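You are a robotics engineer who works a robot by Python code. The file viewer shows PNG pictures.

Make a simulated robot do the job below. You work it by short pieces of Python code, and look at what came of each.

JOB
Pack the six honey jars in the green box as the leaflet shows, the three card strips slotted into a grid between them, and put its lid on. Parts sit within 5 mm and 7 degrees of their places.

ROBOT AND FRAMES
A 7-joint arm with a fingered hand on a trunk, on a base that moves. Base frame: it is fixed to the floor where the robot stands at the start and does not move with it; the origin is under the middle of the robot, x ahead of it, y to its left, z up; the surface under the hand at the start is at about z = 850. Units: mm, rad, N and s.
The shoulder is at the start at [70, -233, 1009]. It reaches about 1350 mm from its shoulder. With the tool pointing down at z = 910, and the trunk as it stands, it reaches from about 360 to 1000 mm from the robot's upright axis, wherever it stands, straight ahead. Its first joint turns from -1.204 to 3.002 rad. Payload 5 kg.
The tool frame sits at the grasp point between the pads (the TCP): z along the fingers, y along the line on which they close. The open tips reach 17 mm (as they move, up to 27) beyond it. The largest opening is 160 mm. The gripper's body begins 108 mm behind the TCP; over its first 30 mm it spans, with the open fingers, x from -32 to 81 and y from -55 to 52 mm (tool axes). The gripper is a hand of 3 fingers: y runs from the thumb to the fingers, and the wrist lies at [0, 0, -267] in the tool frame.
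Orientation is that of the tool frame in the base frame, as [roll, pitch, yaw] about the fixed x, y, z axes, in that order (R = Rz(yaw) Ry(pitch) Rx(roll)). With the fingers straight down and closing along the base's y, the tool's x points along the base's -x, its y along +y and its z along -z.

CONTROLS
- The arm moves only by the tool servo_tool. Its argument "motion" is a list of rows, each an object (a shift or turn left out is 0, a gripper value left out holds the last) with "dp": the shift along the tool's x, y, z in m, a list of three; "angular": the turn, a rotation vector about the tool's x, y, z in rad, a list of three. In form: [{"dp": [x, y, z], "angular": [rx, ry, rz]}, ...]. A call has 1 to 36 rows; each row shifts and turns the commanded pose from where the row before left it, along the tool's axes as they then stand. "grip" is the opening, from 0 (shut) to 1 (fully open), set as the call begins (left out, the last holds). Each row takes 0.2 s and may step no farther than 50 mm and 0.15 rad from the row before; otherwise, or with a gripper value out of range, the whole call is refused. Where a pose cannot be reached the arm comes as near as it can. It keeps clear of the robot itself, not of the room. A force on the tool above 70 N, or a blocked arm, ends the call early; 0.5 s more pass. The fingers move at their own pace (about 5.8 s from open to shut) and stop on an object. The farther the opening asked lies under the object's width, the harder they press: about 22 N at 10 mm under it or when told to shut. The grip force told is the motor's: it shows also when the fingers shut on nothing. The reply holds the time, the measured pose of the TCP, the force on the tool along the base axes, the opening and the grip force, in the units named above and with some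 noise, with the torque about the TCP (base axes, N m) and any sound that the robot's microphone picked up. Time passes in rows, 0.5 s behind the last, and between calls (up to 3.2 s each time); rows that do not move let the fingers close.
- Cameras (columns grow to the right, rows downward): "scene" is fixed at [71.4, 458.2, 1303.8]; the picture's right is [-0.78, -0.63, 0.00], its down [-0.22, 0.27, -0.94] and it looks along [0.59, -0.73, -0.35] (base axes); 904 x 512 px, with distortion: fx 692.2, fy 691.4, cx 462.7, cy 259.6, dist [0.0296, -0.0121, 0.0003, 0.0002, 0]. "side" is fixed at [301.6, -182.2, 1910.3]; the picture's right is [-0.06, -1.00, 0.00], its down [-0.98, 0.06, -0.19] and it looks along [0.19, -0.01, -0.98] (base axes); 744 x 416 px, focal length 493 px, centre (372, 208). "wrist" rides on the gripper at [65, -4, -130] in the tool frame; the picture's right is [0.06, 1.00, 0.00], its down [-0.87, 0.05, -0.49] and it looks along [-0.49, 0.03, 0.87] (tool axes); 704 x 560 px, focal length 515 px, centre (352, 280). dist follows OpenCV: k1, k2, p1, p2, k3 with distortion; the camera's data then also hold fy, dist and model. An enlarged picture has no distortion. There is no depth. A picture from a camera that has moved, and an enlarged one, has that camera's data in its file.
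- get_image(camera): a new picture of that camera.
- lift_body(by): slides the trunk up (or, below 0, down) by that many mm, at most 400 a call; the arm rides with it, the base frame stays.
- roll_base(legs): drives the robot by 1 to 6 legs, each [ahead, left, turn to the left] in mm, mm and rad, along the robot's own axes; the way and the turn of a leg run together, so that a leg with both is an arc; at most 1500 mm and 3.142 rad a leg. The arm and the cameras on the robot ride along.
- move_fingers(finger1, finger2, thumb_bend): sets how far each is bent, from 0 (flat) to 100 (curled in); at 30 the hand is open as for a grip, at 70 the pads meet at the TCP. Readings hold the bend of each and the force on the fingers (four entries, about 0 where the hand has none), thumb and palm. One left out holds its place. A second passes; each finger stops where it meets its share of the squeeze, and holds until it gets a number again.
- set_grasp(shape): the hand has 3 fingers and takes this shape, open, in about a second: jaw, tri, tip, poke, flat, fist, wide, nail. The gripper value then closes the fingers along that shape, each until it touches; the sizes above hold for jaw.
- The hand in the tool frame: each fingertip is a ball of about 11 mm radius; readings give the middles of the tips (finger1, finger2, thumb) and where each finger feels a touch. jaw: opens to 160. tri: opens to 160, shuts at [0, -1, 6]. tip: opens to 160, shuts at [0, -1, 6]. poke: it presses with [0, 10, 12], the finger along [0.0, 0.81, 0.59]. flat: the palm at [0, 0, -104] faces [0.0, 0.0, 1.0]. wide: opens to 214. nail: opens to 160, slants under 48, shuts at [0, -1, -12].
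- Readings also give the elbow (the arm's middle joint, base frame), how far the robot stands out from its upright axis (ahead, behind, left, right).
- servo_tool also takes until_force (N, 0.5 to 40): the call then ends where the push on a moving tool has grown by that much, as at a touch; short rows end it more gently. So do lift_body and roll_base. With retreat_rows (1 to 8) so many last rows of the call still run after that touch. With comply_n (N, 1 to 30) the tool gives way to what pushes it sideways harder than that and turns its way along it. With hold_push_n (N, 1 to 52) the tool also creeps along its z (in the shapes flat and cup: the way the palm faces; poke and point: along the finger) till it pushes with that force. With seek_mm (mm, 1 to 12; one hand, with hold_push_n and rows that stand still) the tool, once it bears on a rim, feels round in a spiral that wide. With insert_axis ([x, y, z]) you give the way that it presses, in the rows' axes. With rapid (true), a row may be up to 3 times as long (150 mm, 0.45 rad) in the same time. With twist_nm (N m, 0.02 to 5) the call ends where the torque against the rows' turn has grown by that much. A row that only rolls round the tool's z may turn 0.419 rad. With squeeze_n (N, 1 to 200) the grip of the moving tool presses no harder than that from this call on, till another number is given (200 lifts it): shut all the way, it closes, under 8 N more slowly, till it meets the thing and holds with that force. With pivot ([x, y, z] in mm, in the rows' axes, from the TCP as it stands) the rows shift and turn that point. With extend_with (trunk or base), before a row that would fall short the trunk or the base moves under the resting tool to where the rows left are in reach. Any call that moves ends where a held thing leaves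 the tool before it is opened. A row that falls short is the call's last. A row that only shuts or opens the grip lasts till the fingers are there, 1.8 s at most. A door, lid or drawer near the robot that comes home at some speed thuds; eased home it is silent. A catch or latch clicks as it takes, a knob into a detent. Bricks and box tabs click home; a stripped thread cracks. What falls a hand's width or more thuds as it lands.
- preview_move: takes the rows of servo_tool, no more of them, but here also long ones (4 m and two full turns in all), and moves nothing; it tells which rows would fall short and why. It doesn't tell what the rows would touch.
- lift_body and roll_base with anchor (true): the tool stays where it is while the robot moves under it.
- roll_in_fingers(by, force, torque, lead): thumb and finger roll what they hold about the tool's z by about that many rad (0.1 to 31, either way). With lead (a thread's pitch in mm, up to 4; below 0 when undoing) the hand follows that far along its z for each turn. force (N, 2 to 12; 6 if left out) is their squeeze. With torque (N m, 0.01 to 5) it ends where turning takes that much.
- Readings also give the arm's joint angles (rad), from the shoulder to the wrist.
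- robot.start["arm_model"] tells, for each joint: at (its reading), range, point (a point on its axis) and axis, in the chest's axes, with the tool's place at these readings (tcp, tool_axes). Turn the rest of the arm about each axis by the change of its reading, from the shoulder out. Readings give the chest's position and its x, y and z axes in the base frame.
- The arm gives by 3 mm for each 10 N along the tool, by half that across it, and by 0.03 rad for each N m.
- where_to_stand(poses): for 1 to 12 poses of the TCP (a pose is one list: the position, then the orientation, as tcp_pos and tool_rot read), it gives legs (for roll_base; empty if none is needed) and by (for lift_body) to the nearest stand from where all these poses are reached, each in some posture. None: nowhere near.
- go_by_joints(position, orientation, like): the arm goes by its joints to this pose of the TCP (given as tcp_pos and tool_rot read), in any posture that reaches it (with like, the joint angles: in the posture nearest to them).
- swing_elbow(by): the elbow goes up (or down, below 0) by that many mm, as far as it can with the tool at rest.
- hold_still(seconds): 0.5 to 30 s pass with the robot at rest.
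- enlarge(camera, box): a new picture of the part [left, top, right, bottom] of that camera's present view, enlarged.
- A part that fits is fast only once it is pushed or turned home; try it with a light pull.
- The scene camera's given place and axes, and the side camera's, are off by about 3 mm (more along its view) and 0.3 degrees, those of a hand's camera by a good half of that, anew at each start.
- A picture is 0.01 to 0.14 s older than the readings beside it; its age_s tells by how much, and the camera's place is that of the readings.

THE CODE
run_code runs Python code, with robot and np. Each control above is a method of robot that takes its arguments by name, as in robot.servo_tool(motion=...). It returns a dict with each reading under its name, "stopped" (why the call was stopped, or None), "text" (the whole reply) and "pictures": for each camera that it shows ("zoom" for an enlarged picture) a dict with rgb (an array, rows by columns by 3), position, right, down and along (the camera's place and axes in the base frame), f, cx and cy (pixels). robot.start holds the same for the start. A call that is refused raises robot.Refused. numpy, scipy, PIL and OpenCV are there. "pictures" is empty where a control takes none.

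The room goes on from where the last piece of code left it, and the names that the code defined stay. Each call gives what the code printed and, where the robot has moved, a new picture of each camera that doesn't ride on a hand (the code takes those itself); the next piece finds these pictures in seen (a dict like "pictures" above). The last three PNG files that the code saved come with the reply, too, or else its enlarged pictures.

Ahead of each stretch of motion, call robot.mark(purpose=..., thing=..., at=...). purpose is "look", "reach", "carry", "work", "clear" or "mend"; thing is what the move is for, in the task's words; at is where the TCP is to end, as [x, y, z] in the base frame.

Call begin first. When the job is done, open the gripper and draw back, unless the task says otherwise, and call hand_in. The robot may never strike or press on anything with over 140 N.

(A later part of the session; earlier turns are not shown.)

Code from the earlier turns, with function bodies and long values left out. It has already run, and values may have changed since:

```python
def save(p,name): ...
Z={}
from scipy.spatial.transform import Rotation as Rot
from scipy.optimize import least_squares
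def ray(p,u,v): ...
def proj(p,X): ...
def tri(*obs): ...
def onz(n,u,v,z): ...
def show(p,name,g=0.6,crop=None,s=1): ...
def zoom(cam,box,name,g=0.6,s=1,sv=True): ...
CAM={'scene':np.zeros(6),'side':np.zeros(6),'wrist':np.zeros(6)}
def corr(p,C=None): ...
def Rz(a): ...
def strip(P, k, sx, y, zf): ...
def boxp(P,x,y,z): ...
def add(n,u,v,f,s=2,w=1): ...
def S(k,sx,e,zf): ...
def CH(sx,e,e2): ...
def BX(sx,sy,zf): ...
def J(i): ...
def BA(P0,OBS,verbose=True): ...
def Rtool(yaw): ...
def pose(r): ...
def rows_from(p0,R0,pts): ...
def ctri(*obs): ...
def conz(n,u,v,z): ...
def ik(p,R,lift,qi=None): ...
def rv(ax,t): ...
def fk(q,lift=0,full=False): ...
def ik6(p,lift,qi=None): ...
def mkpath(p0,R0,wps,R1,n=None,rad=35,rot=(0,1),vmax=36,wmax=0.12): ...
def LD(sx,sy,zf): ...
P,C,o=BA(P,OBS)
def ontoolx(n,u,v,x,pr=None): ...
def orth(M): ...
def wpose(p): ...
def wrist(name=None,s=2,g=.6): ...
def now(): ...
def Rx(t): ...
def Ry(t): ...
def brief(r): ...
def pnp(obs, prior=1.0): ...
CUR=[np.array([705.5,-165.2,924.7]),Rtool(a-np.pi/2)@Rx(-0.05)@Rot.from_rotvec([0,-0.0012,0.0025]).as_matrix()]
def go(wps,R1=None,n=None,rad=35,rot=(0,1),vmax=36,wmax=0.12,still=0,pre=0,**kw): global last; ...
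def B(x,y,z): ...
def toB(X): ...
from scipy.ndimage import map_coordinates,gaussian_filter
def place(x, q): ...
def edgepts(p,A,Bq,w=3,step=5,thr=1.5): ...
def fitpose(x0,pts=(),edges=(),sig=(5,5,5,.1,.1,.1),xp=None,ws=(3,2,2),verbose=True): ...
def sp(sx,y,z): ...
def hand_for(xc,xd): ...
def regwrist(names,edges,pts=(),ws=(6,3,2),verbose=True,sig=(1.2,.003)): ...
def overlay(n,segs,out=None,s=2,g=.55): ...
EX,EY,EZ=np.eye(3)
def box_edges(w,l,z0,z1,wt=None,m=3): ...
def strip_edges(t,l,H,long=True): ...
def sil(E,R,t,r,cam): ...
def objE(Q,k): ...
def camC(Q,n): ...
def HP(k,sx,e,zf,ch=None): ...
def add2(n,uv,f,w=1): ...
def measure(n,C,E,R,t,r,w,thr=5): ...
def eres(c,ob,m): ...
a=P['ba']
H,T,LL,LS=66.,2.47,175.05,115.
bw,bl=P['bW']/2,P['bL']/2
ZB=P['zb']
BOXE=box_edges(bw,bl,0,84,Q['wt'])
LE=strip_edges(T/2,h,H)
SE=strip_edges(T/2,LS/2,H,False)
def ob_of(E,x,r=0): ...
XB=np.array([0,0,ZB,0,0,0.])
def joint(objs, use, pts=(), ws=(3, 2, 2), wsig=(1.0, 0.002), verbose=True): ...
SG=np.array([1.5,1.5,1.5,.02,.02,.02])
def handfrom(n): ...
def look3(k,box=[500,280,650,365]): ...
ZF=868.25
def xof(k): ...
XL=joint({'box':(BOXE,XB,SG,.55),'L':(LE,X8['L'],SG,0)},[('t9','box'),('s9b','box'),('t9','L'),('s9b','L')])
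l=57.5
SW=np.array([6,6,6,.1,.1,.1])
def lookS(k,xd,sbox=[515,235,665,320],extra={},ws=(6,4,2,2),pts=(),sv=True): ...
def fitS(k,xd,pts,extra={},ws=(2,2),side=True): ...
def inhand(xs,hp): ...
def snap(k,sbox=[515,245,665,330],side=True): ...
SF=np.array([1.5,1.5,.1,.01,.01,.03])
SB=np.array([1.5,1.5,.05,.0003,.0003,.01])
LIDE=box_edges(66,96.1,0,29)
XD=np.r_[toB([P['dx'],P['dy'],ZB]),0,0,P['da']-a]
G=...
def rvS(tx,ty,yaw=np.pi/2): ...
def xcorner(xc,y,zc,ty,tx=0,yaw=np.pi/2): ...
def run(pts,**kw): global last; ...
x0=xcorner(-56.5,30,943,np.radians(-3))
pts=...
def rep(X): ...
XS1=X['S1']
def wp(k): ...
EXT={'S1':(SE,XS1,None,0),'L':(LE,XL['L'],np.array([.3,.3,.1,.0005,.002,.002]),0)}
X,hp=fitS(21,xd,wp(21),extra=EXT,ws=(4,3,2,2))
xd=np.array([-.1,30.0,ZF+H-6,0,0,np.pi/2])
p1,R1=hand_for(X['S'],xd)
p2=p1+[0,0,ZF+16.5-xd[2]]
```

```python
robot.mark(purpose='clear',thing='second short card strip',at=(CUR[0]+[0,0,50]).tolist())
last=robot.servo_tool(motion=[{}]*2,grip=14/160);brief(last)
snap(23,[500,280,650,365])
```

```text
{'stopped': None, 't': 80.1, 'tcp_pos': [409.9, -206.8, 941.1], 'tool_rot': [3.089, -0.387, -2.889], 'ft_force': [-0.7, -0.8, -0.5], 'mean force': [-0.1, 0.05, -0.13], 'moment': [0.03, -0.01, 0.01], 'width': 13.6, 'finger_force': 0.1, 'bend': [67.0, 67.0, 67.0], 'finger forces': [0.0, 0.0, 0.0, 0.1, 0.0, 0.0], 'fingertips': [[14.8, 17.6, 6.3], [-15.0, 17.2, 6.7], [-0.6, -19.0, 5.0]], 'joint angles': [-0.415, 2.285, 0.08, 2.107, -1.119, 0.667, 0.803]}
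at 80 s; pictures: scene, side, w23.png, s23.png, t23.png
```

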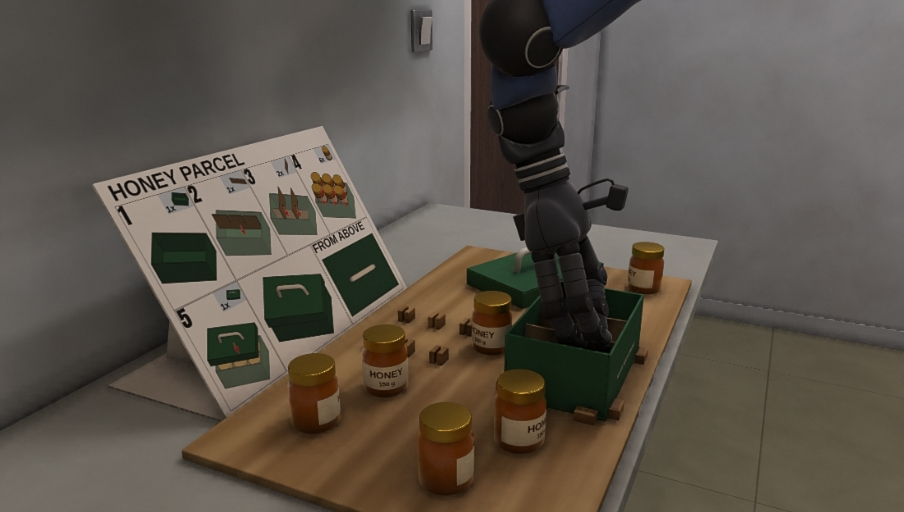

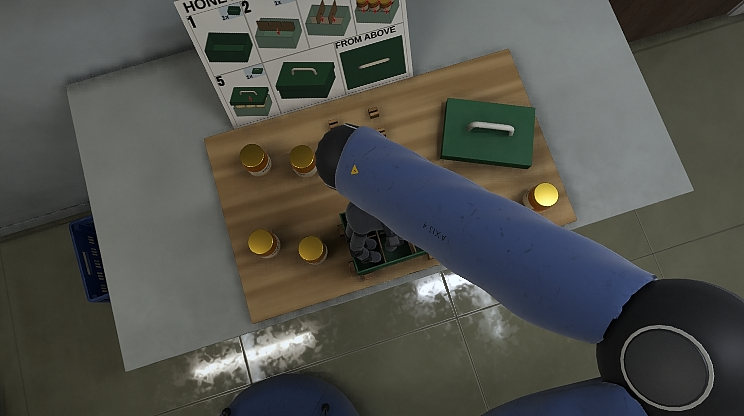

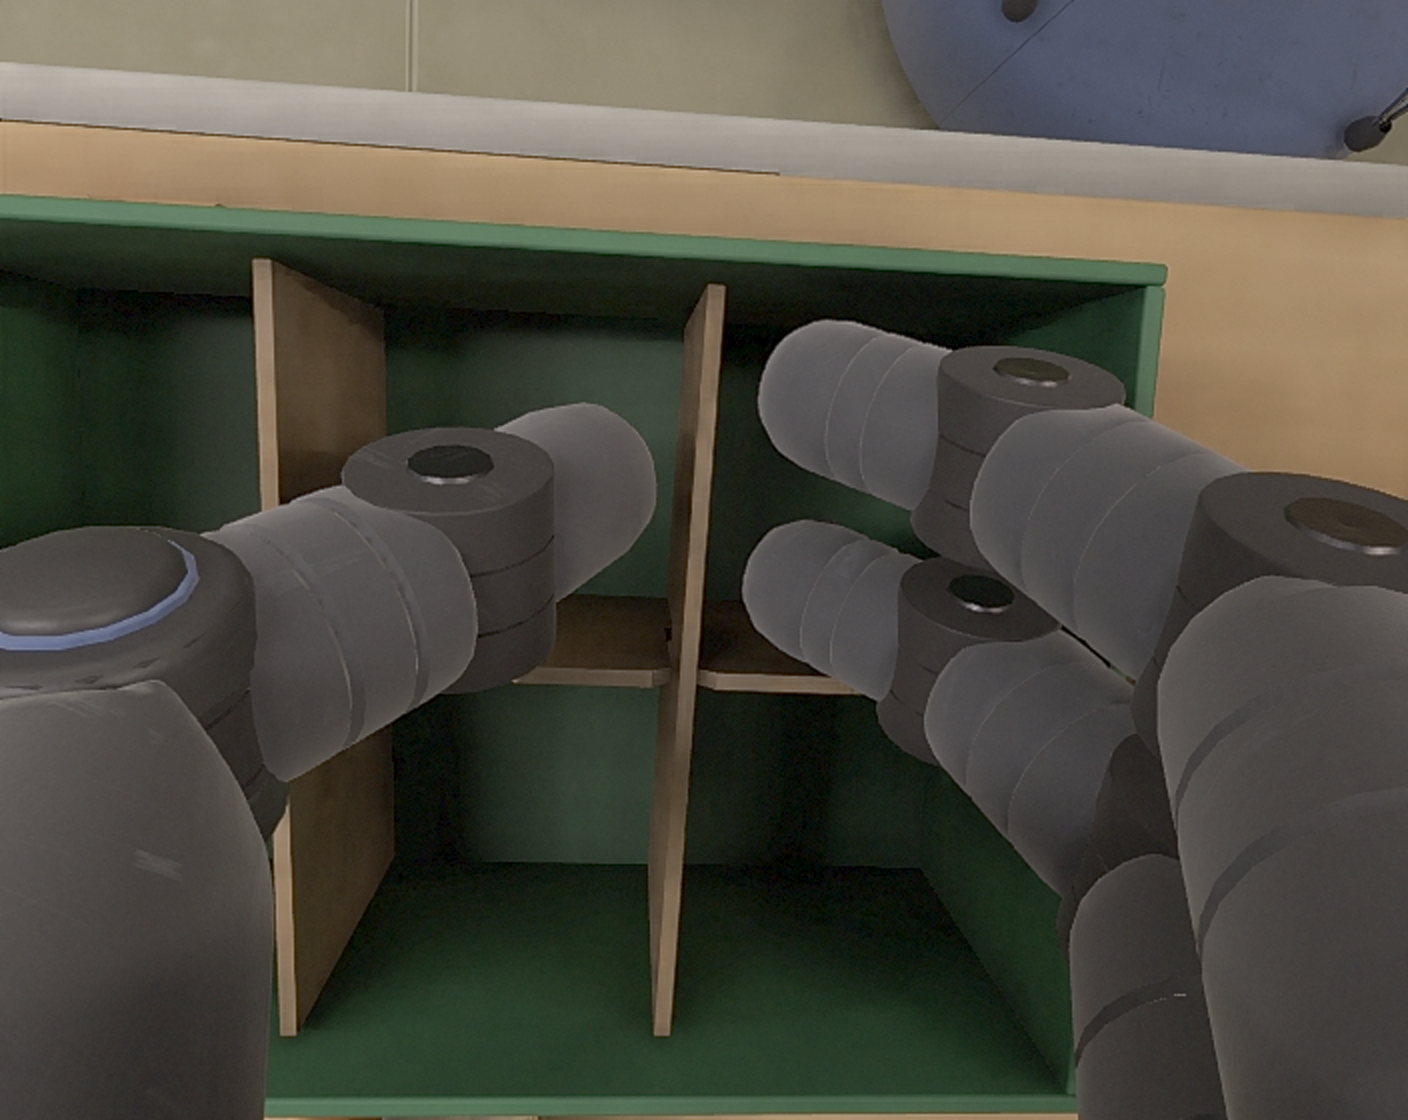

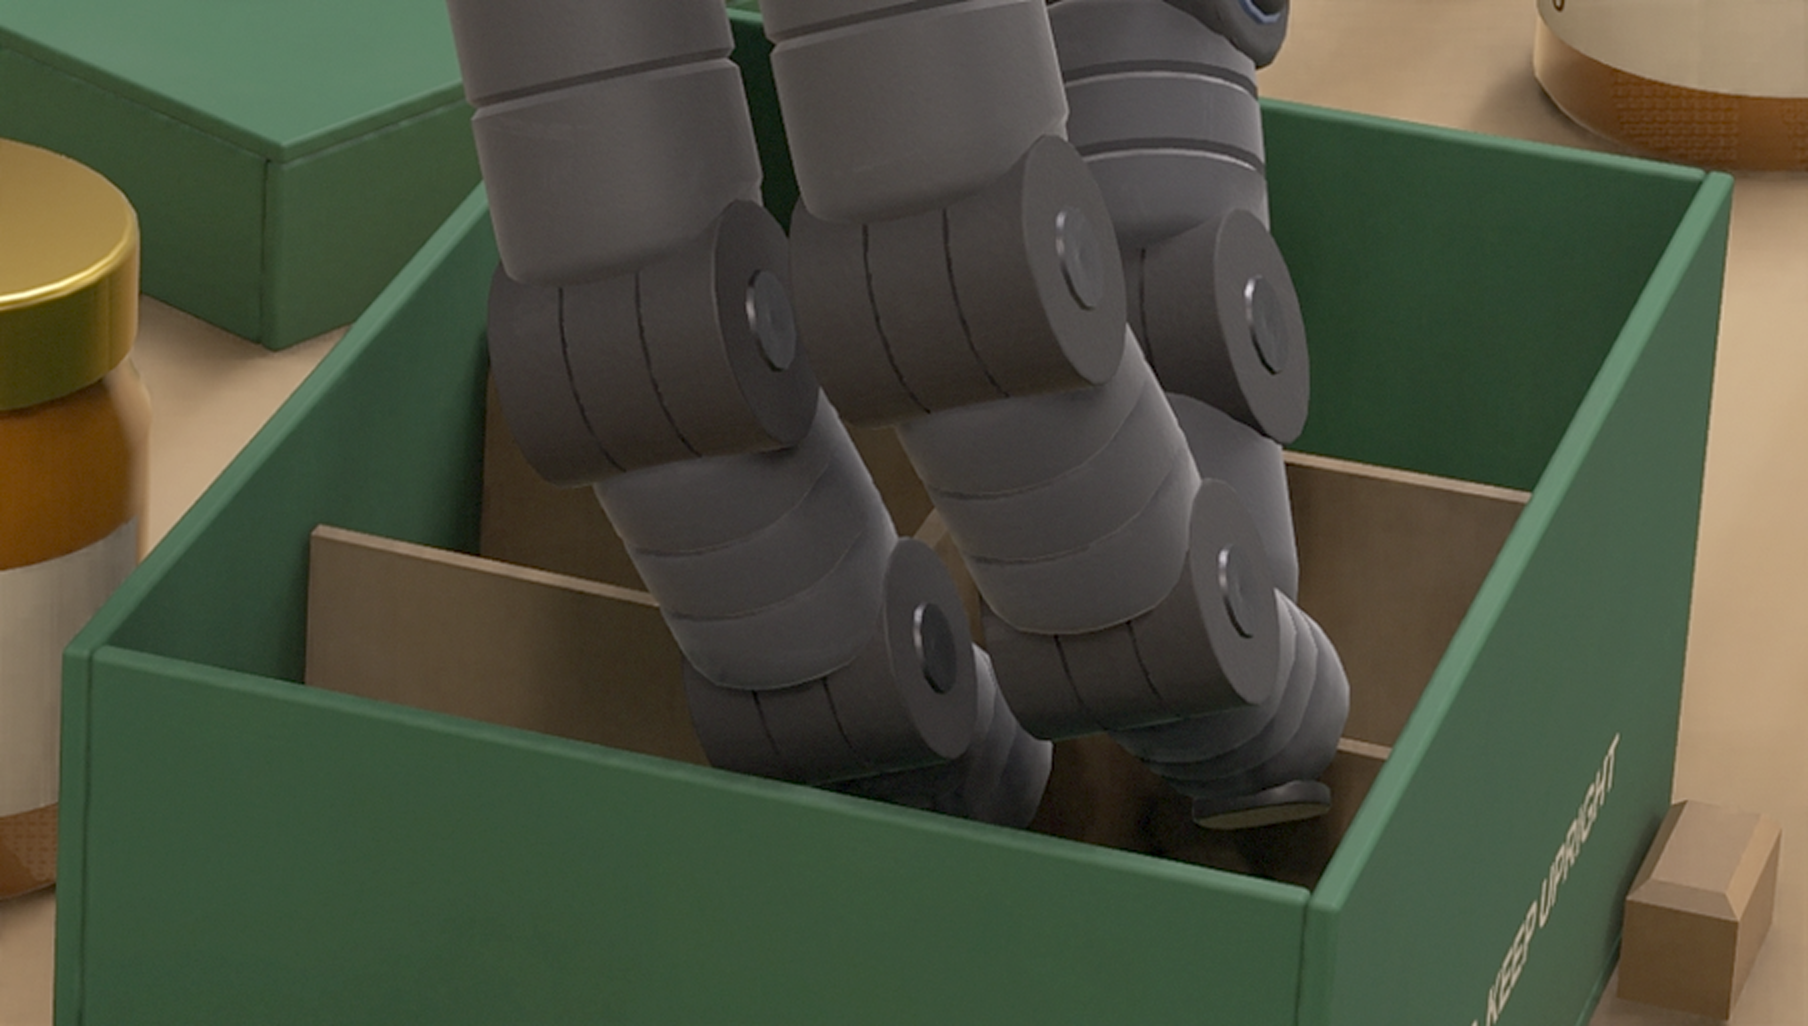

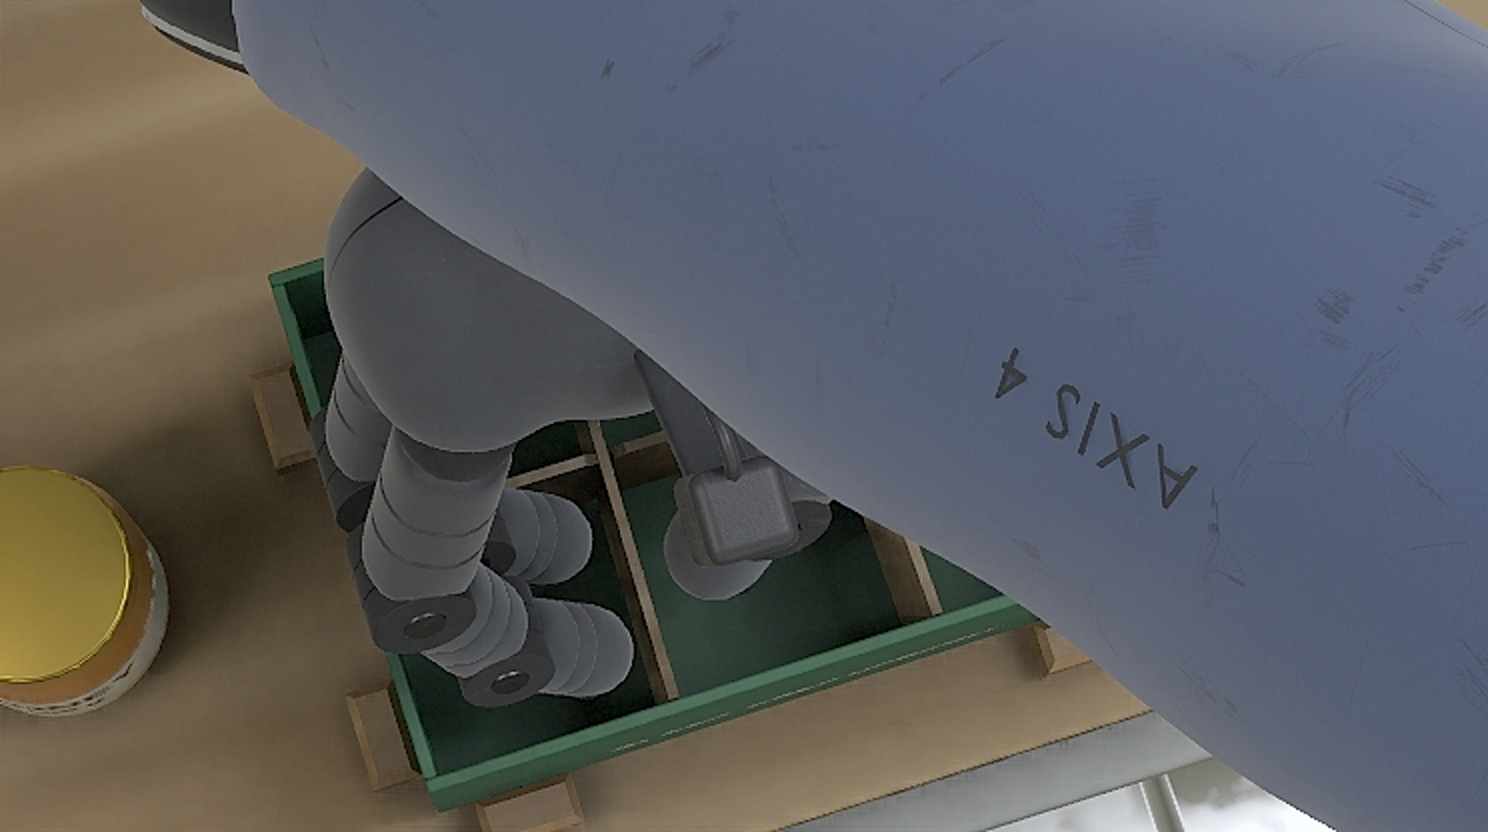

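```python
JD=dict(rb=27.1,rc=25.,H=72.,rt=1.3,rm=3.5)
ANG=np.linspace(0,2*np.pi,72,endpoint=False);RAD=np.stack([np.cos(ANG),np.sin(ANG),0*ANG],1);TAN=np.stack([-np.sin(ANG),np.cos(ANG),0*ANG],1)
def jar_contour(R,t,cam,D=None):
    D=D or JD;c=R.T@(cam-t);Pn=[];Tn=[];ok=[];gid=[]
    for g,(r,z,rr,nz) in enumerate([(D['rc'],D['H'],D['rt'],1),(D['rb'],0,D['rm'],-1)]):
        C0=RAD*(r-rr)+[0,0,z-nz*rr];s=np.cross(TAN,c-C0);s/=np.linalg.norm(s,axis=1)[:,None];s*=np.sign((s*(RAD+[0,0,nz])).sum(1))[:,None]
        Pn.append(C0+rr*s);Tn.append(TAN);ok.append(((s*RAD).sum(1)>0)&(s[:,2]*nz>0));gid+=[g]*72
    th=np.arctan2(c[1],c[0]);dd=np.hypot(c[0],c[1]);g=2
    for r,zs in[(D['rb'],np.linspace(5,46,20)),(D['rc'],np.linspace(61,69.5,6))]:
        for sg in(-1,1):
            an=th+sg*np.arccos(min(1,r/dd));Pn.append(np.stack([0*zs+r*np.cos(an),0*zs+r*np.sin(an),zs],1));Tn.append(np.tile(EZ,(len(zs),1)));ok.append(np.full(len(zs),dd>r+8));gid+=[g]*len(zs);g+=1
    return np.concatenate(Pn)@R.T+t,np.concatenate(Tn)@R.T,np.concatenate(ok),np.array(gid)
_measure,_eres=(measure,eres) if '_measure' not in globals() else (_measure,_eres)
def measure(n,C,E,R,t,r,w,thr=5):
    if not isinstance(E,str): return _measure(n,C,E,R,t,r,w,thr)
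    p=Z[n];p['C']=C;c=corr(p,C)
    if 'sm' not in p: p['sm']=gaussian_filter(255*(np.asarray(p['rgb'],float)/255)**.7,(.7,.7,0))
    img=p['sm'];Pn,Tn,ok,gid=jar_contour(R,t,c['position']);uv=proj(c,Pn);dv=proj(c,Pn+.1*Tn)-uv;dv/=np.linalg.norm(dv,axis=1)[:,None]
    s=np.arange(-w-1,w+1.01,.25);I=[];U=[];Nn=[]
    for i in np.where(ok)[0]:
        u,d=uv[i],dv[i];nn=np.array([-d[1],d[0]])
        if not(w+3<u[0]<img.shape[1]-w-3 and w+3<u[1]<img.shape[0]-w-3): continue
        xy=u[None,None]+s[:,None,None]*nn+np.array([-2,-1,0,1,2])[None,:,None]*d-.5
        pr=np.stack([map_coordinates(img[...,k],[xy[...,1],xy[...,0]],order=1).mean(1) for k in range(3)],1)
        g=np.linalg.norm(pr[4:]-pr[:-4],axis=1);ss=s[2:-2];j=g.argmax()
        if j<2 or j>len(g)-3 or g[j]<4: continue
        ww=np.clip(g-.6*g[j],0,None)*(np.abs(ss-ss[j])<1.6);I.append(i);U.append(u+nn*(ww@ss)/ww.sum());Nn.append(nn)
    I=np.array(I,int)
    return gid[I],I,np.array(U).reshape(-1,2),np.array(Nn).reshape(-1,2),np.full(len(I),1.3)
def eres(c,ob,m):
    if not isinstance(ob[0],str): return _eres(c,ob,m)
    Pn=jar_contour(ob[1],ob[2],c['position'])[0];d=((proj(c,Pn[m[1]])-m[2])*m[3]).sum(1)
    return np.sign(d)*np.sqrt(2*.5**2*(np.sqrt(1+(d/.5)**2)-1))*m[4]
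zt=ZB+72
JP={i:toB([P['j%dx'%i],P['j%dy'%i],ZB]) for i in(1,2,3,4)}
JP[5]=np.r_[toB(conz('t_strips',470.5,331.5,zt))[:2],ZB];JP[6]=np.r_[toB(conz('t_j6',796/2,416/2,zt))[:2],ZB]
US=[('s_jarsN',1),('s_jarsN',2),('t_jarsN',1),('t_jarsN',2),('s_jarsF',3),('s_jarsF',4),('t_jarsF',3),('t_jarsF',4),('t_strips',5),('s_h4',5),('s_h3',5),('t_j6',6),('s_h4',6),('s_lid',6)]
x=np.r_[list(JD.values()),np.concatenate([JP[i][:2] for i in range(1,7)])]
def setx(x):
    for k,v in zip(JD,x): JD[k]=v
    return {i:np.r_[x[3+2*i:5+2*i],ZB,0,0,0] for i in range(1,7)}
for w in(3,2,2):
    JX=setx(x);MS=[measure(n,CAM,*ob_of('jar',JX[i]),w) for n,i in US]
    def res(x):
        JX=setx(x);return np.concatenate([eres(corr(Z[n]),ob_of('jar',JX[i]),m) for (n,i),m in zip(US,MS)])
    o=least_squares(res,x,loss='cauchy',f_scale=.7);x=o.x
JX=setx(x);print(JD,np.median(np.abs(o.fun)));print({i:(JX[i][:2],JX[i][:2]-JP[i][:2]) for i in JX})
def jarsegs(n,xj):
    c=corr(Z[n],Z[n].get('C'));_,R,t,_=ob_of('jar',xj);Pn,Tn,ok,g=jar_contour(R,t,c['position']);return [[p-.4*d,p+.4*d] for p,d in zip(Pn[ok],Tn[ok])]
overlay('s_jarsN',jarsegs('s_jarsN',JX[1])+jarsegs('s_jarsN',JX[2]))
xs2=np.array([0,30,ZF,0,0,np.pi/2])
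pts=[('w23',(1168,266),'box',[-bw,bl,84]),('w23',(253,258),'S1',sp(-1,l,H)),('w23',(281,1034),'S1',sp(-1,-l,H)),('w23',(708,284),'S2',sp(-1,l,H)),('w23',(654,1035),'S2',sp(-1,-l,H)),('w23',(652,686),'L',sp(1,25.1,H)),('w23',(717,689),'L',sp(1,34.9,H)),('s23',(311,536),'S2',sp(1,-l,H)),('s23',(62,650),'box',[bw,bl,84]),('s23',(1736,173),'box',[-bw,-bl,84])]
G=joint({'box':(BOXE,XB,SB,.55),'S2':(SE,xs2,SG,0),'L':(LE,XL['L'],SF,0),'S1':(SE,XS1,SF,0)},[(n,k) for n in['w23','s23','t23'] for k in['box','S1','S2','L']],pts=pts,ws=(2,2))
hp=handfrom('w23');print(hp[0]-CUR[0])
```

```text
{'rb': np.float64(27.07394190703646), 'rc': np.float64(24.98267378377487), 'H': np.float64(73.35004721479301), 'rt': np.float64(1.9840177955433622), 'rm': np.float64(4.407487674819294)} 0.32762523610988836
{1: (array([ 56.3 , 256.46]), array([-0.01,  0.15])), 2: (array([ 13.8 , 165.17]), array([0.07, 0.05])), 3: (array([232.96, 227.52]), array([-0.12,  0.12])), 4: (array([199.78, 130.79]), array([ 0.06, -0.03])), 5: (array([122.98, -20.5 ]), array([-0.32,  0.27])), 6: (array([ -24.43, -316.81]), array([-0. ,  0.6]))}
wrist err [ 1.32 -2.19 -0.41] [-1.96 -0.07 -1.71]
box [ -0.06   0.21 864.31] deg [0.   0.01 0.23] sd [0.02 0.06 0.03] [0.01 0.01 0.01]
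S2 [  0.09  31.23 868.31] deg [ 0.17 -0.2  88.64] sd [0.05 0.06 0.04] [0.06 0.06 0.05]
L [  0.25   0.2  868.26] deg [-0.29  0.11 -0.36] sd [0.08 0.51 0.09] [0.44 0.07 0.12]
S1 [  0.35 -28.95 868.35] deg [ 0.07 -0.1  91.7 ] sd [0.08 0.06 0.07] [0.09 0.09 0.06]
   w23 box [(65, 0.07), (14, -0.13)]
   w23 S1 [(20, -0.03), (24, 0.05), (10, 0.1), (11, -0.02), (18, 0.07), (11, 0.11)]
   w23 S2 [(16, -0.08), (18, -0.08), (16, -0.13), (35, -0.06), (38, 0.02)]
   w23 L [(12, 0.02), (15, -0.02), (14, 0.0)]
   s23 box [(39, -0.02), (7, 0.02), (61, 0.06), (68, -0.09), (54, 0.13), (33, -0.02), (80, -0.1)]
   s23 S1 [(25, 0.0), (18, -0.06)]
   s23 S2 [(34, -0.01), (6, 0.03), (14, 0.0)]
   s23 L [(6, -0.0)]
   t23 box [(57, -0.03), (56, 0.05), (6, 0.07), (26, 0.18)]
   t23 S1 [(7, -0.07), (12, -0.02)]
   t23 S2 [(24, -0.0), (13, 0.07)]
   t23 L [(8, -0.1), (9, -0.03)]
   pts [1.5, 0.6, 0.9, 0.3, 0.1, 0.8, 0.4, 1.0, 1.0, 0.4]
[-0.01  0.55 -0.58]
at 80 s; pictures: s_jarsN.png
```

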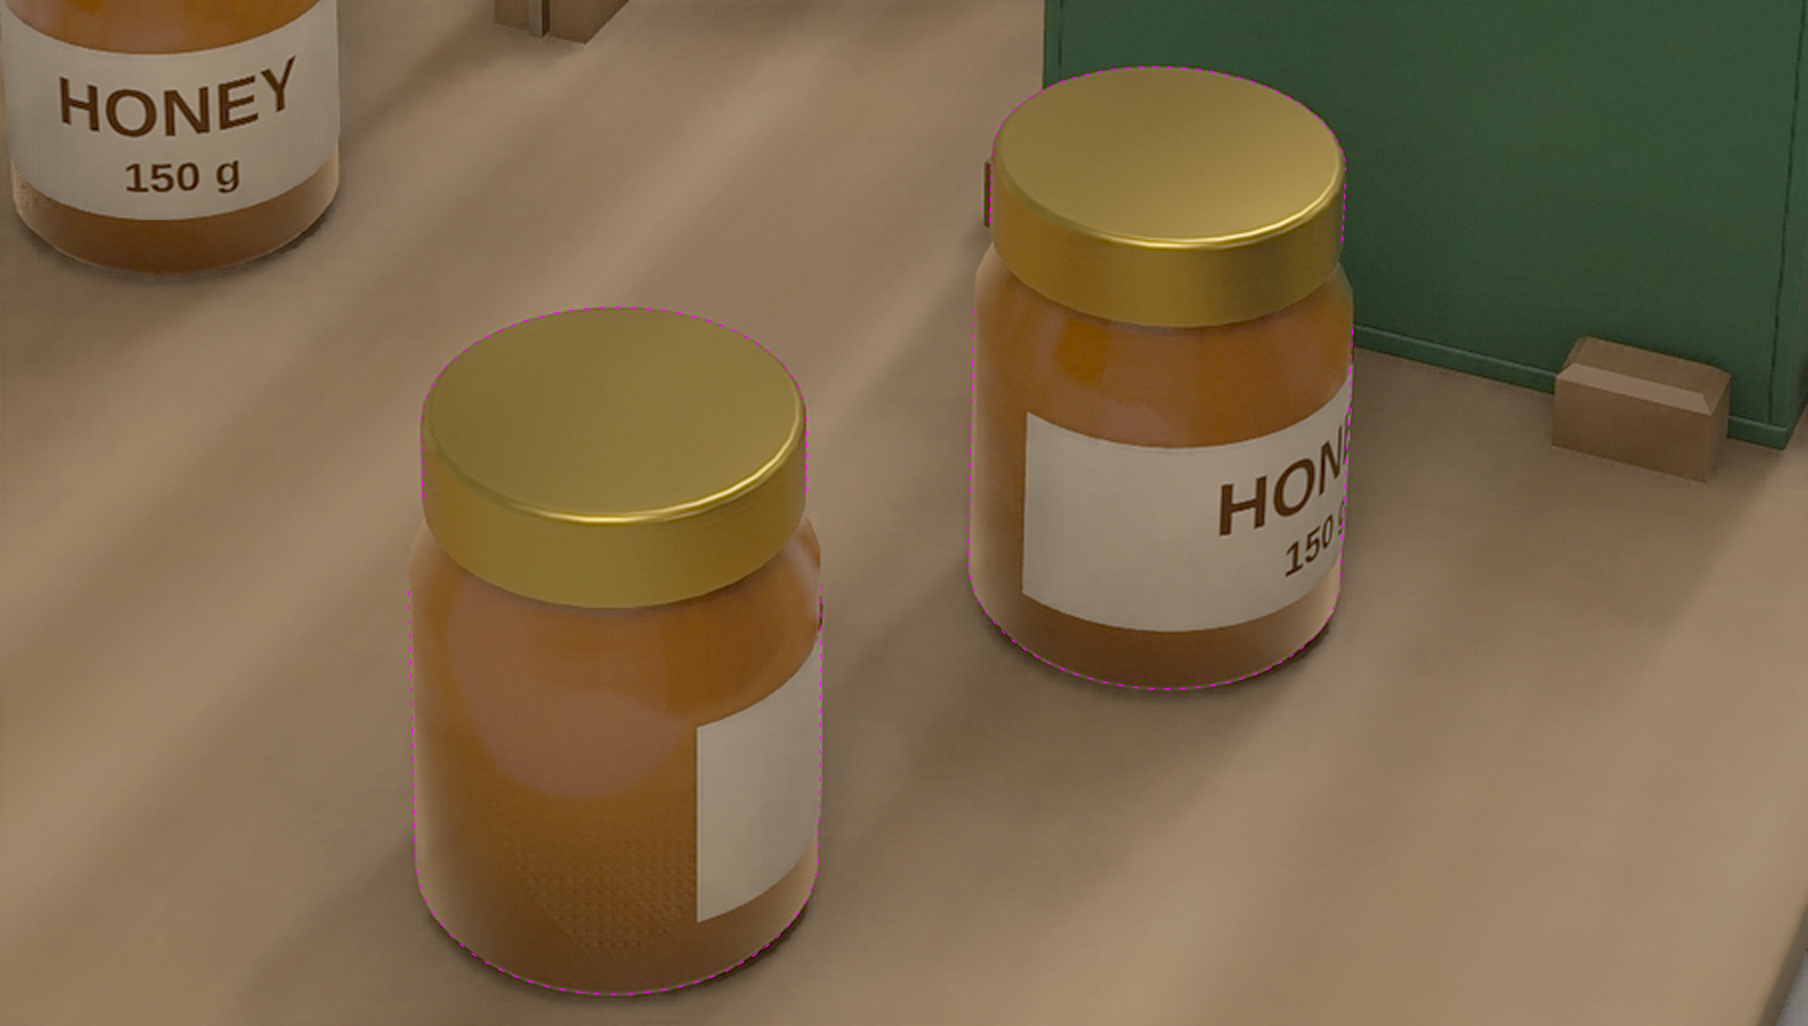

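```python
CUR[:]=hp;RJ=Rtool(a)@Rx(-.02)
def jgrasp(i,dz=0): return B(JX[i][0],JX[i][1]-1.65,ZB+73.3+dz)
tgt=jgrasp(5)
robot.mark(purpose='reach',thing='honey jar',at=tgt.tolist())
go([np.r_[CUR[0][:2],1000],np.r_[tgt[:2],995],tgt],RJ,rad=[30,30],vmax=24,rot=(.15,.8),grip=66/160)
def sbox(X,w=150):
    u,v=proj(seen['scene'] if 'scene' in seen else robot.start['pictures']['scene'],np.array(X,float));return [u-w/2,v-w*.283,u+w/2,v+w*.283]
wrist('w24');zoom('scene',sbox(tgt+[0,0,-15]),'s24',s=2);zoom('side',[332,182,456,278],'t24',s=2)
joint({'J':('jar',JX[5],None,0),'D':(LIDE,XD,None,.55),'box':(BOXE,G['box'],None,.55)},[('w24','J'),('w24','D')],ws=(10,6,3,2))
hp=handfrom('w24');print('hand-tgt',Rz(a).T@(hp[0]-tgt),1000*Rz(a).T@Rot.from_matrix(hp[1]@CUR[1].T).as_rotvec())
overlay('w24',jarsegs('w24',JX[5]))
def ballsegs(n,hp):
    c=corr(Z[n],Z[n].get('C'));out=[]
    for q,r in zip(last['fingertips'],[11,11,12]):
        X=hp[0]+hp[1]@np.array(q);v=X-c['position'];u=np.cross(v,EZ);u/=np.linalg.norm(u);w=np.cross(v,u);w/=np.linalg.norm(w)
        out.append([X+r*(np.cos(t)*u+np.sin(t)*w) for t in np.linspace(0,6.283,40)])
    return out
overlay('s24',ballsegs('s24',hp)+jarsegs('s24',JX[5]))
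```

```text
14 rows
{'stopped': None, 't': 83.4, 'tcp_pos': [568.0, -223.8, 937.3], 'tool_rot': [3.122, -0.002, -2.895], 'ft_force': [0.0, 0.8, 0.3], 'moment': [0.01, 0.01, 0.01], 'width': 65.1, 'finger_force': 0.0, 'bend': [54.0, 54.0, 54.0], 'finger forces': [0.0, 0.0, 0.1, 0.0, 0.1, 0.0], 'fingertips': [[15.0, 43.7, 5.9], [-14.7, 43.0, 5.4], [0.2, -43.6, 4.9]], 'joint angles': [-0.41, 2.215, 0.103, 1.958, -0.979, 0.408, 0.754]}
  read-tgt [ 0.69 -1.26 -0.27] [ 0.41  2.05 -2.45]  cam-tgt [ 0.73 -1.94  1.04] [ 1.32  2.84 -4.09]
wrist err [ 2.28 -0.25  0.76] [-1.87 -0.69 -0.72]
   w24 J [(43, 0.05), (23, 0.02), (20, 0.23), (20, -0.15), (5, -0.57), (6, 0.42)]
   w24 D []
hand-tgt [0.49 0.15 0.42] [-2.16  0.82  4.4 ]
at 83 s; pictures: scene, side, t24.png, w24.png, s24.png
```

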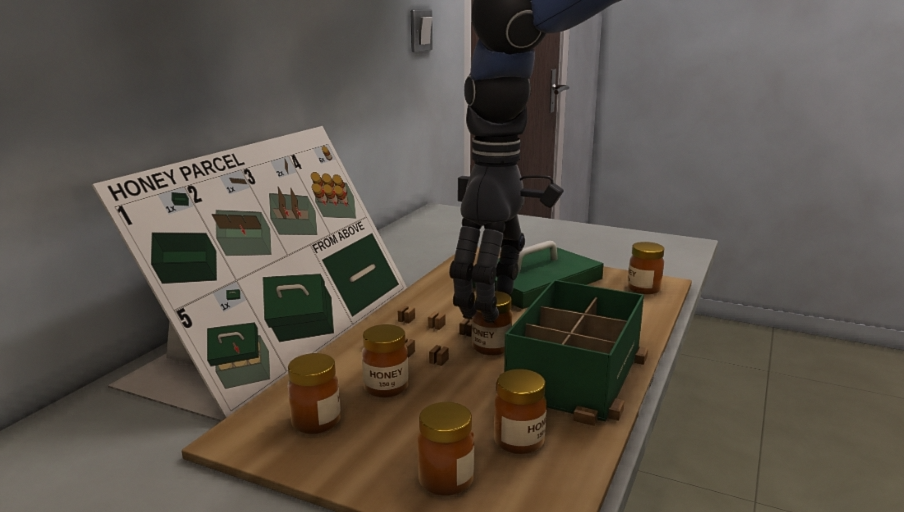

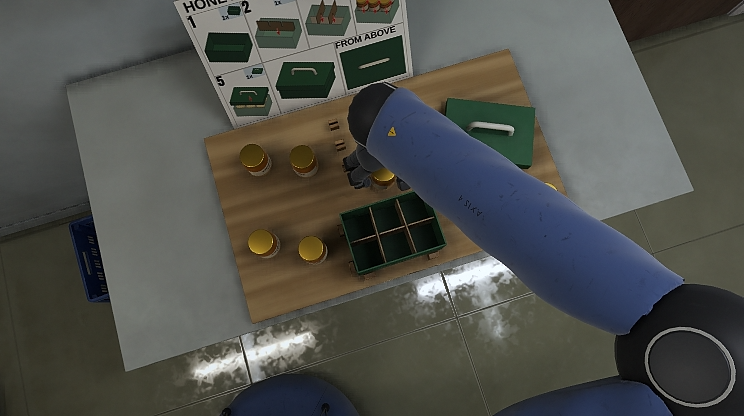

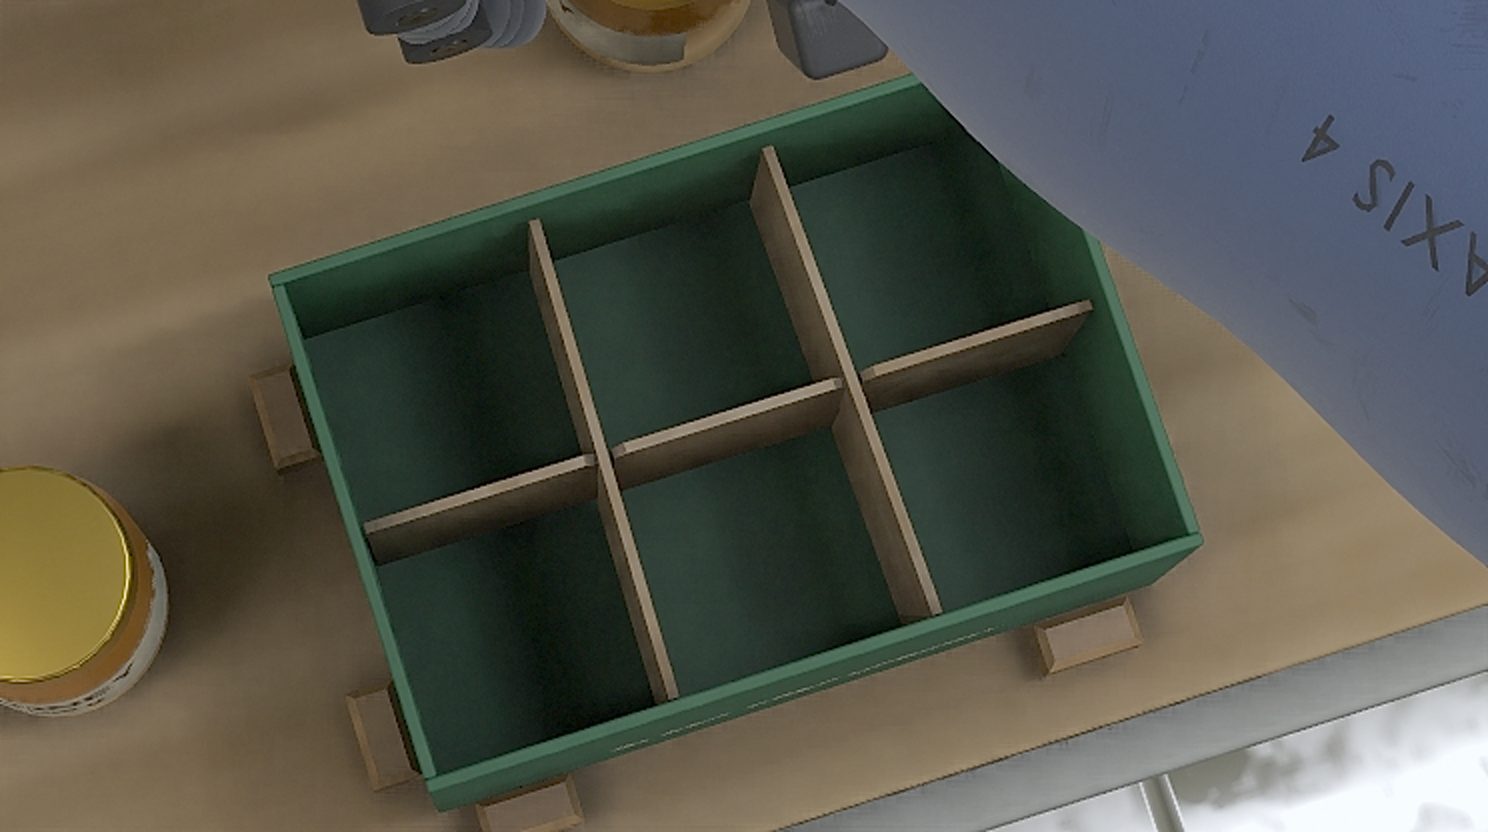

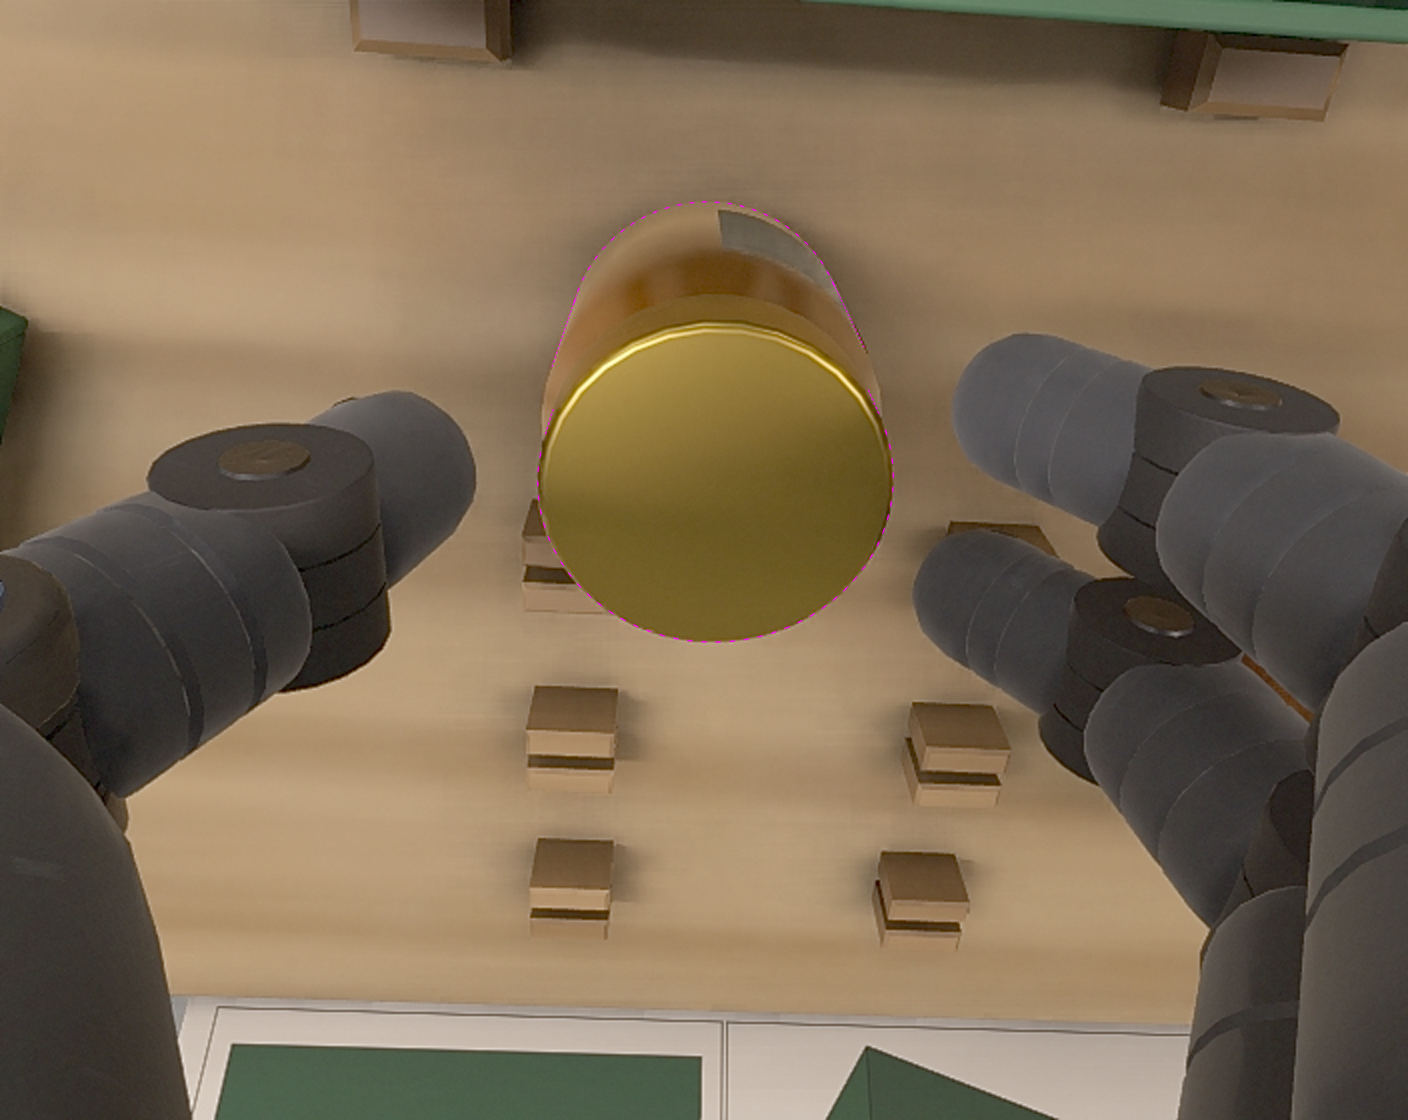

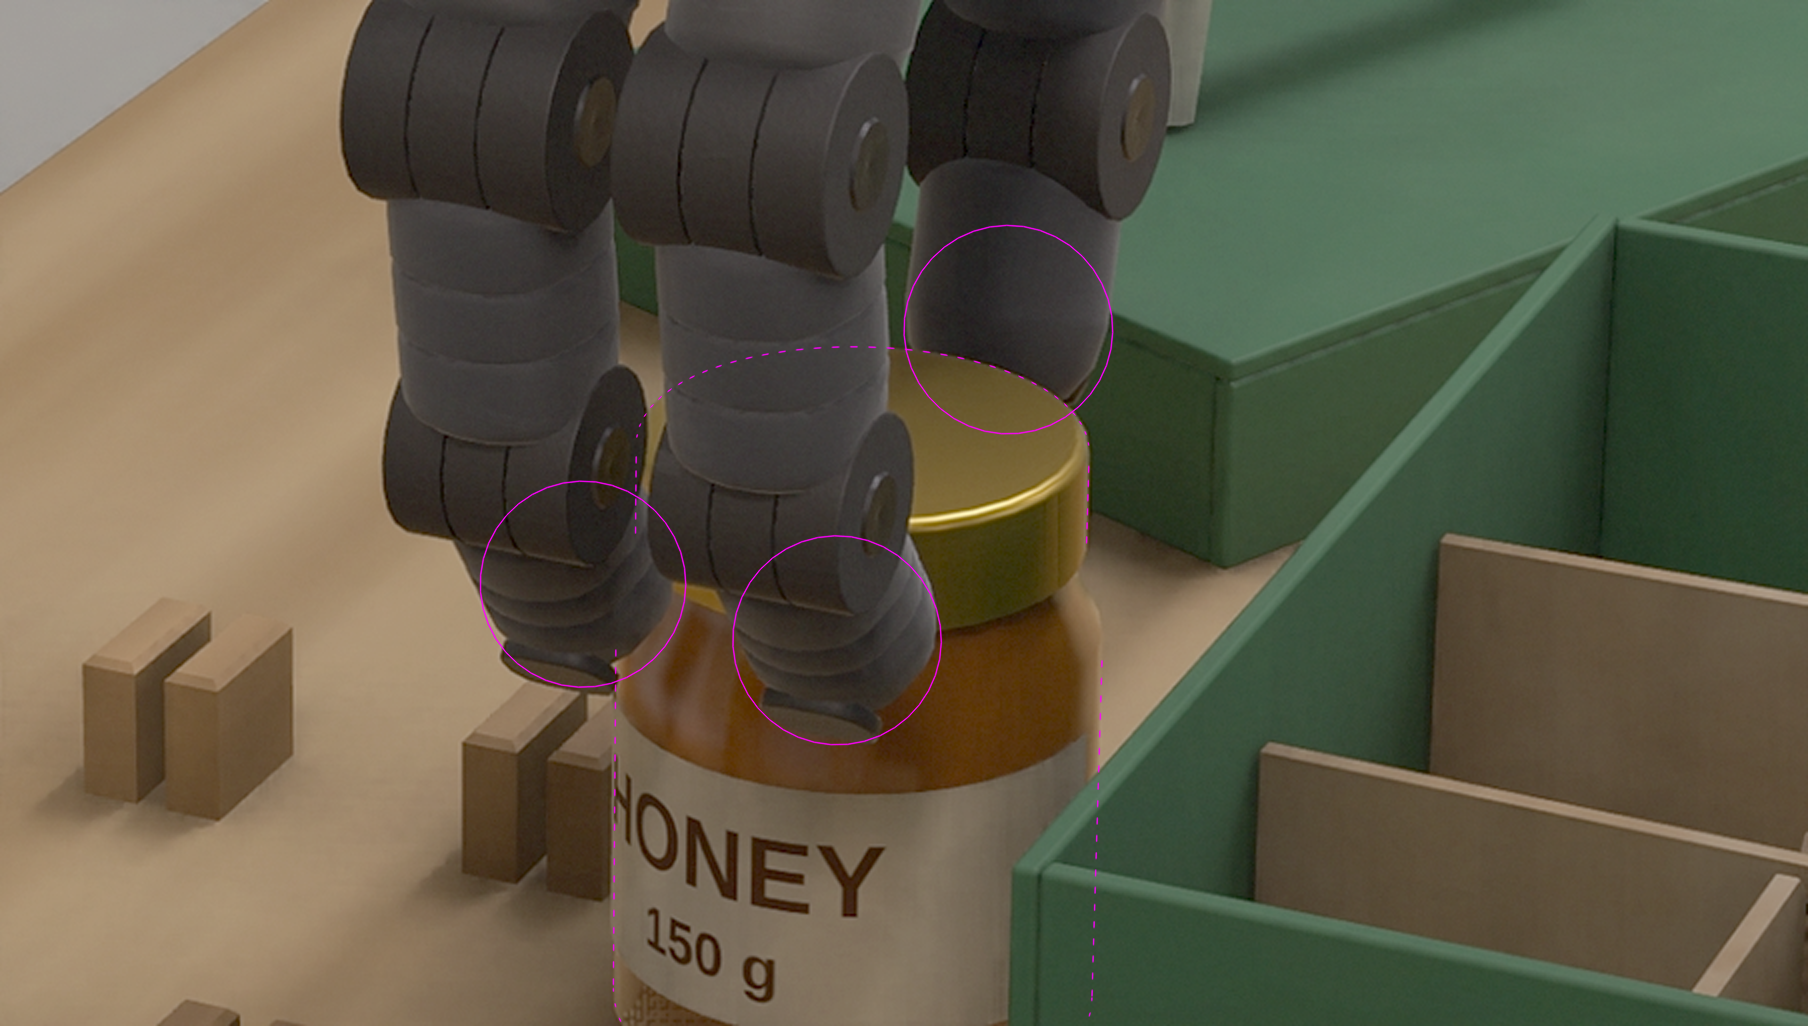

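```python
G=joint({'box':(BOXE,G['box'],SB,.55),'S2':(SE,G['S2'],SF,0),'L':(LE,np.r_[G['L'][:3],0,0,G['L'][5]],SF,0),'S1':(SE,G['S1'],SF,0)},[(n,k) for n in['s24','t24'] for k in['box','S1','S2','L']],ws=(2,2))
CUR[:]=hp
go([CUR[0]+Rz(a)@[-.4,0,-2.8]],n=1,still=5,grip=0,squeeze_n=14)
f0=last['mean force'];wrist('w25')
robot.mark(purpose='carry',thing='honey jar',at=B(30,-.5,951).tolist())
go([CUR[0]+[0,0,15]],n=4,still=3)
wrist('w26');zoom('scene',sbox(CUR[0]+[0,0,-30],170),'s26',s=2)
xj=JX[5]+[0,0,15,0,0,0]
X=joint({'J':('jar',xj,SG*1.5,0),'box':(BOXE,G['box'],None,.55)},[('w26','J'),('s26','J'),('w26','box')],ws=(8,5,3,2))
overlay('w26',jarsegs('w26',X['J']));overlay('s26',jarsegs('s26',X['J']))
```

```text
wrist err [0. 0. 0.] [0. 0. 0.]
box [ -0.03   0.16 864.3 ] deg [-0.    0.01  0.22] sd [0.03 0.05 0.03] [0.01 0.02 0.02]
S2 [  0.1   31.18 868.29] deg [ 0.15 -0.15 88.61] sd [0.11 0.06 0.06] [0.1  0.1  0.07]
L [  0.3    0.19 868.25] deg [-0.2   0.15 -0.23] sd [0.06 1.5  0.1 ] [0.19 0.06 0.05]
S1 [  0.32 -28.98 868.34] deg [ 0.09 -0.05 91.67] sd [0.11 0.06 0.07] [0.11 0.1  0.07]
   s24 box [(13, -0.1), (67, 0.23), (12, -0.04), (51, 0.01)]
   s24 S1 [(35, -0.01), (22, -0.0)]
   s24 S2 [(53, -0.02), (14, 0.0)]
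   s24 L [(14, 0.02)]
   t24 box [(30, 0.02), (63, 0.04), (6, 0.16), (75, -0.04), (65, -0.35), (37, 0.02)]
   t24 S1 [(24, -0.01), (24, 0.01), (18, -0.01), (19, 0.01)]
   t24 S2 [(24, 0.02), (24, -0.0), (19, -0.0), (19, 0.01)]
   t24 L [(22, -0.0), (19, 0.01), (21, 0.02), (20, -0.03), (22, -0.03)]
6 rows
{'stopped': None, 't': 85.1, 'tcp_pos': [567.0, -224.1, 934.4], 'tool_rot': [3.122, -0.002, -2.895], 'ft_force': [-1.2, -0.5, -0.8], 'mean force': [-0.16, -0.05, 0.15], 'moment': [-0.03, 0.01, -0.02], 'width': 40.4, 'finger_force': 13.8, 'bend': [60.0, 60.0, 60.0], 'finger forces': [6.0, 6.4, 0.0, 0.1, 13.5, 0.1], 'fingertips': [[15.5, 31.1, 6.1], [-14.5, 31.2, 6.3], [0.0, -31.8, 5.0]], 'touch': [[10.9, 24.2, 6.7], [-12.4, 24.4, 7.2], [-0.5, -21.4, 5.0]], 'joint angles': [-0.412, 2.213, 0.101, 1.96, -0.976, 0.403, 0.756]}
  read-tgt [-0.37 -1.73 -0.8 ] [-1.76  1.14  1.93]  cam-tgt [-0.63 -1.37 -0.08] [-1.03  0.43  0.82]
7 rows
{'stopped': None, 't': 86.6, 'tcp_pos': [566.7, -222.3, 947.7], 'tool_rot': [3.122, -0.002, -2.895], 'ft_force': [0.6, 0.2, -2.2], 'mean force': [0.35, -0.21, -2.27], 'moment': [0.01, 0.01, -0.01], 'width': 40.2, 'finger_force': 14.0, 'bend': [60.0, 60.0, 60.0], 'finger forces': [5.8, 6.9, 0.1, 0.1, 13.0, 0.1], 'fingertips': [[15.5, 31.1, 6.1], [-15.0, 32.1, 5.9], [0.0, -31.8, 5.0]], 'touch': [[10.5, 23.2, 7.6], [-11.2, 24.2, 6.7], [-1.9, -22.2, 6.1]], 'joint angles': [-0.391, 2.22, 0.101, 1.96, -0.99, 0.424, 0.752]}
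  read-tgt [-0.67  0.07 -2.5 ] [-1.76  1.14  1.93]  cam-tgt [-0.1   0.04 -0.19] [-2.19  2.24  0.49]
wrist err [ 1.03 -0.58  1.04] [ 0.14 -0.4   0.34]
J [123.23 -18.4  879.01] deg [0.2  0.01 0.03] sd [0.15 0.34 0.18] [0.14 0.12 1.72]
   w26 J [(38, 0.1), (28, 0.08), (17, 0.36), (20, 0.0), (6, -1.04), (3, 0.97)]
   s26 J [(16, -0.53), (23, -0.14), (19, 0.1), (13, 0.48), (6, -0.23)]
   w26 box [(24, -0.16), (9, 0.18)]
at 87 s; pictures: scene, side, w25.png, w26.png, s26.png
```

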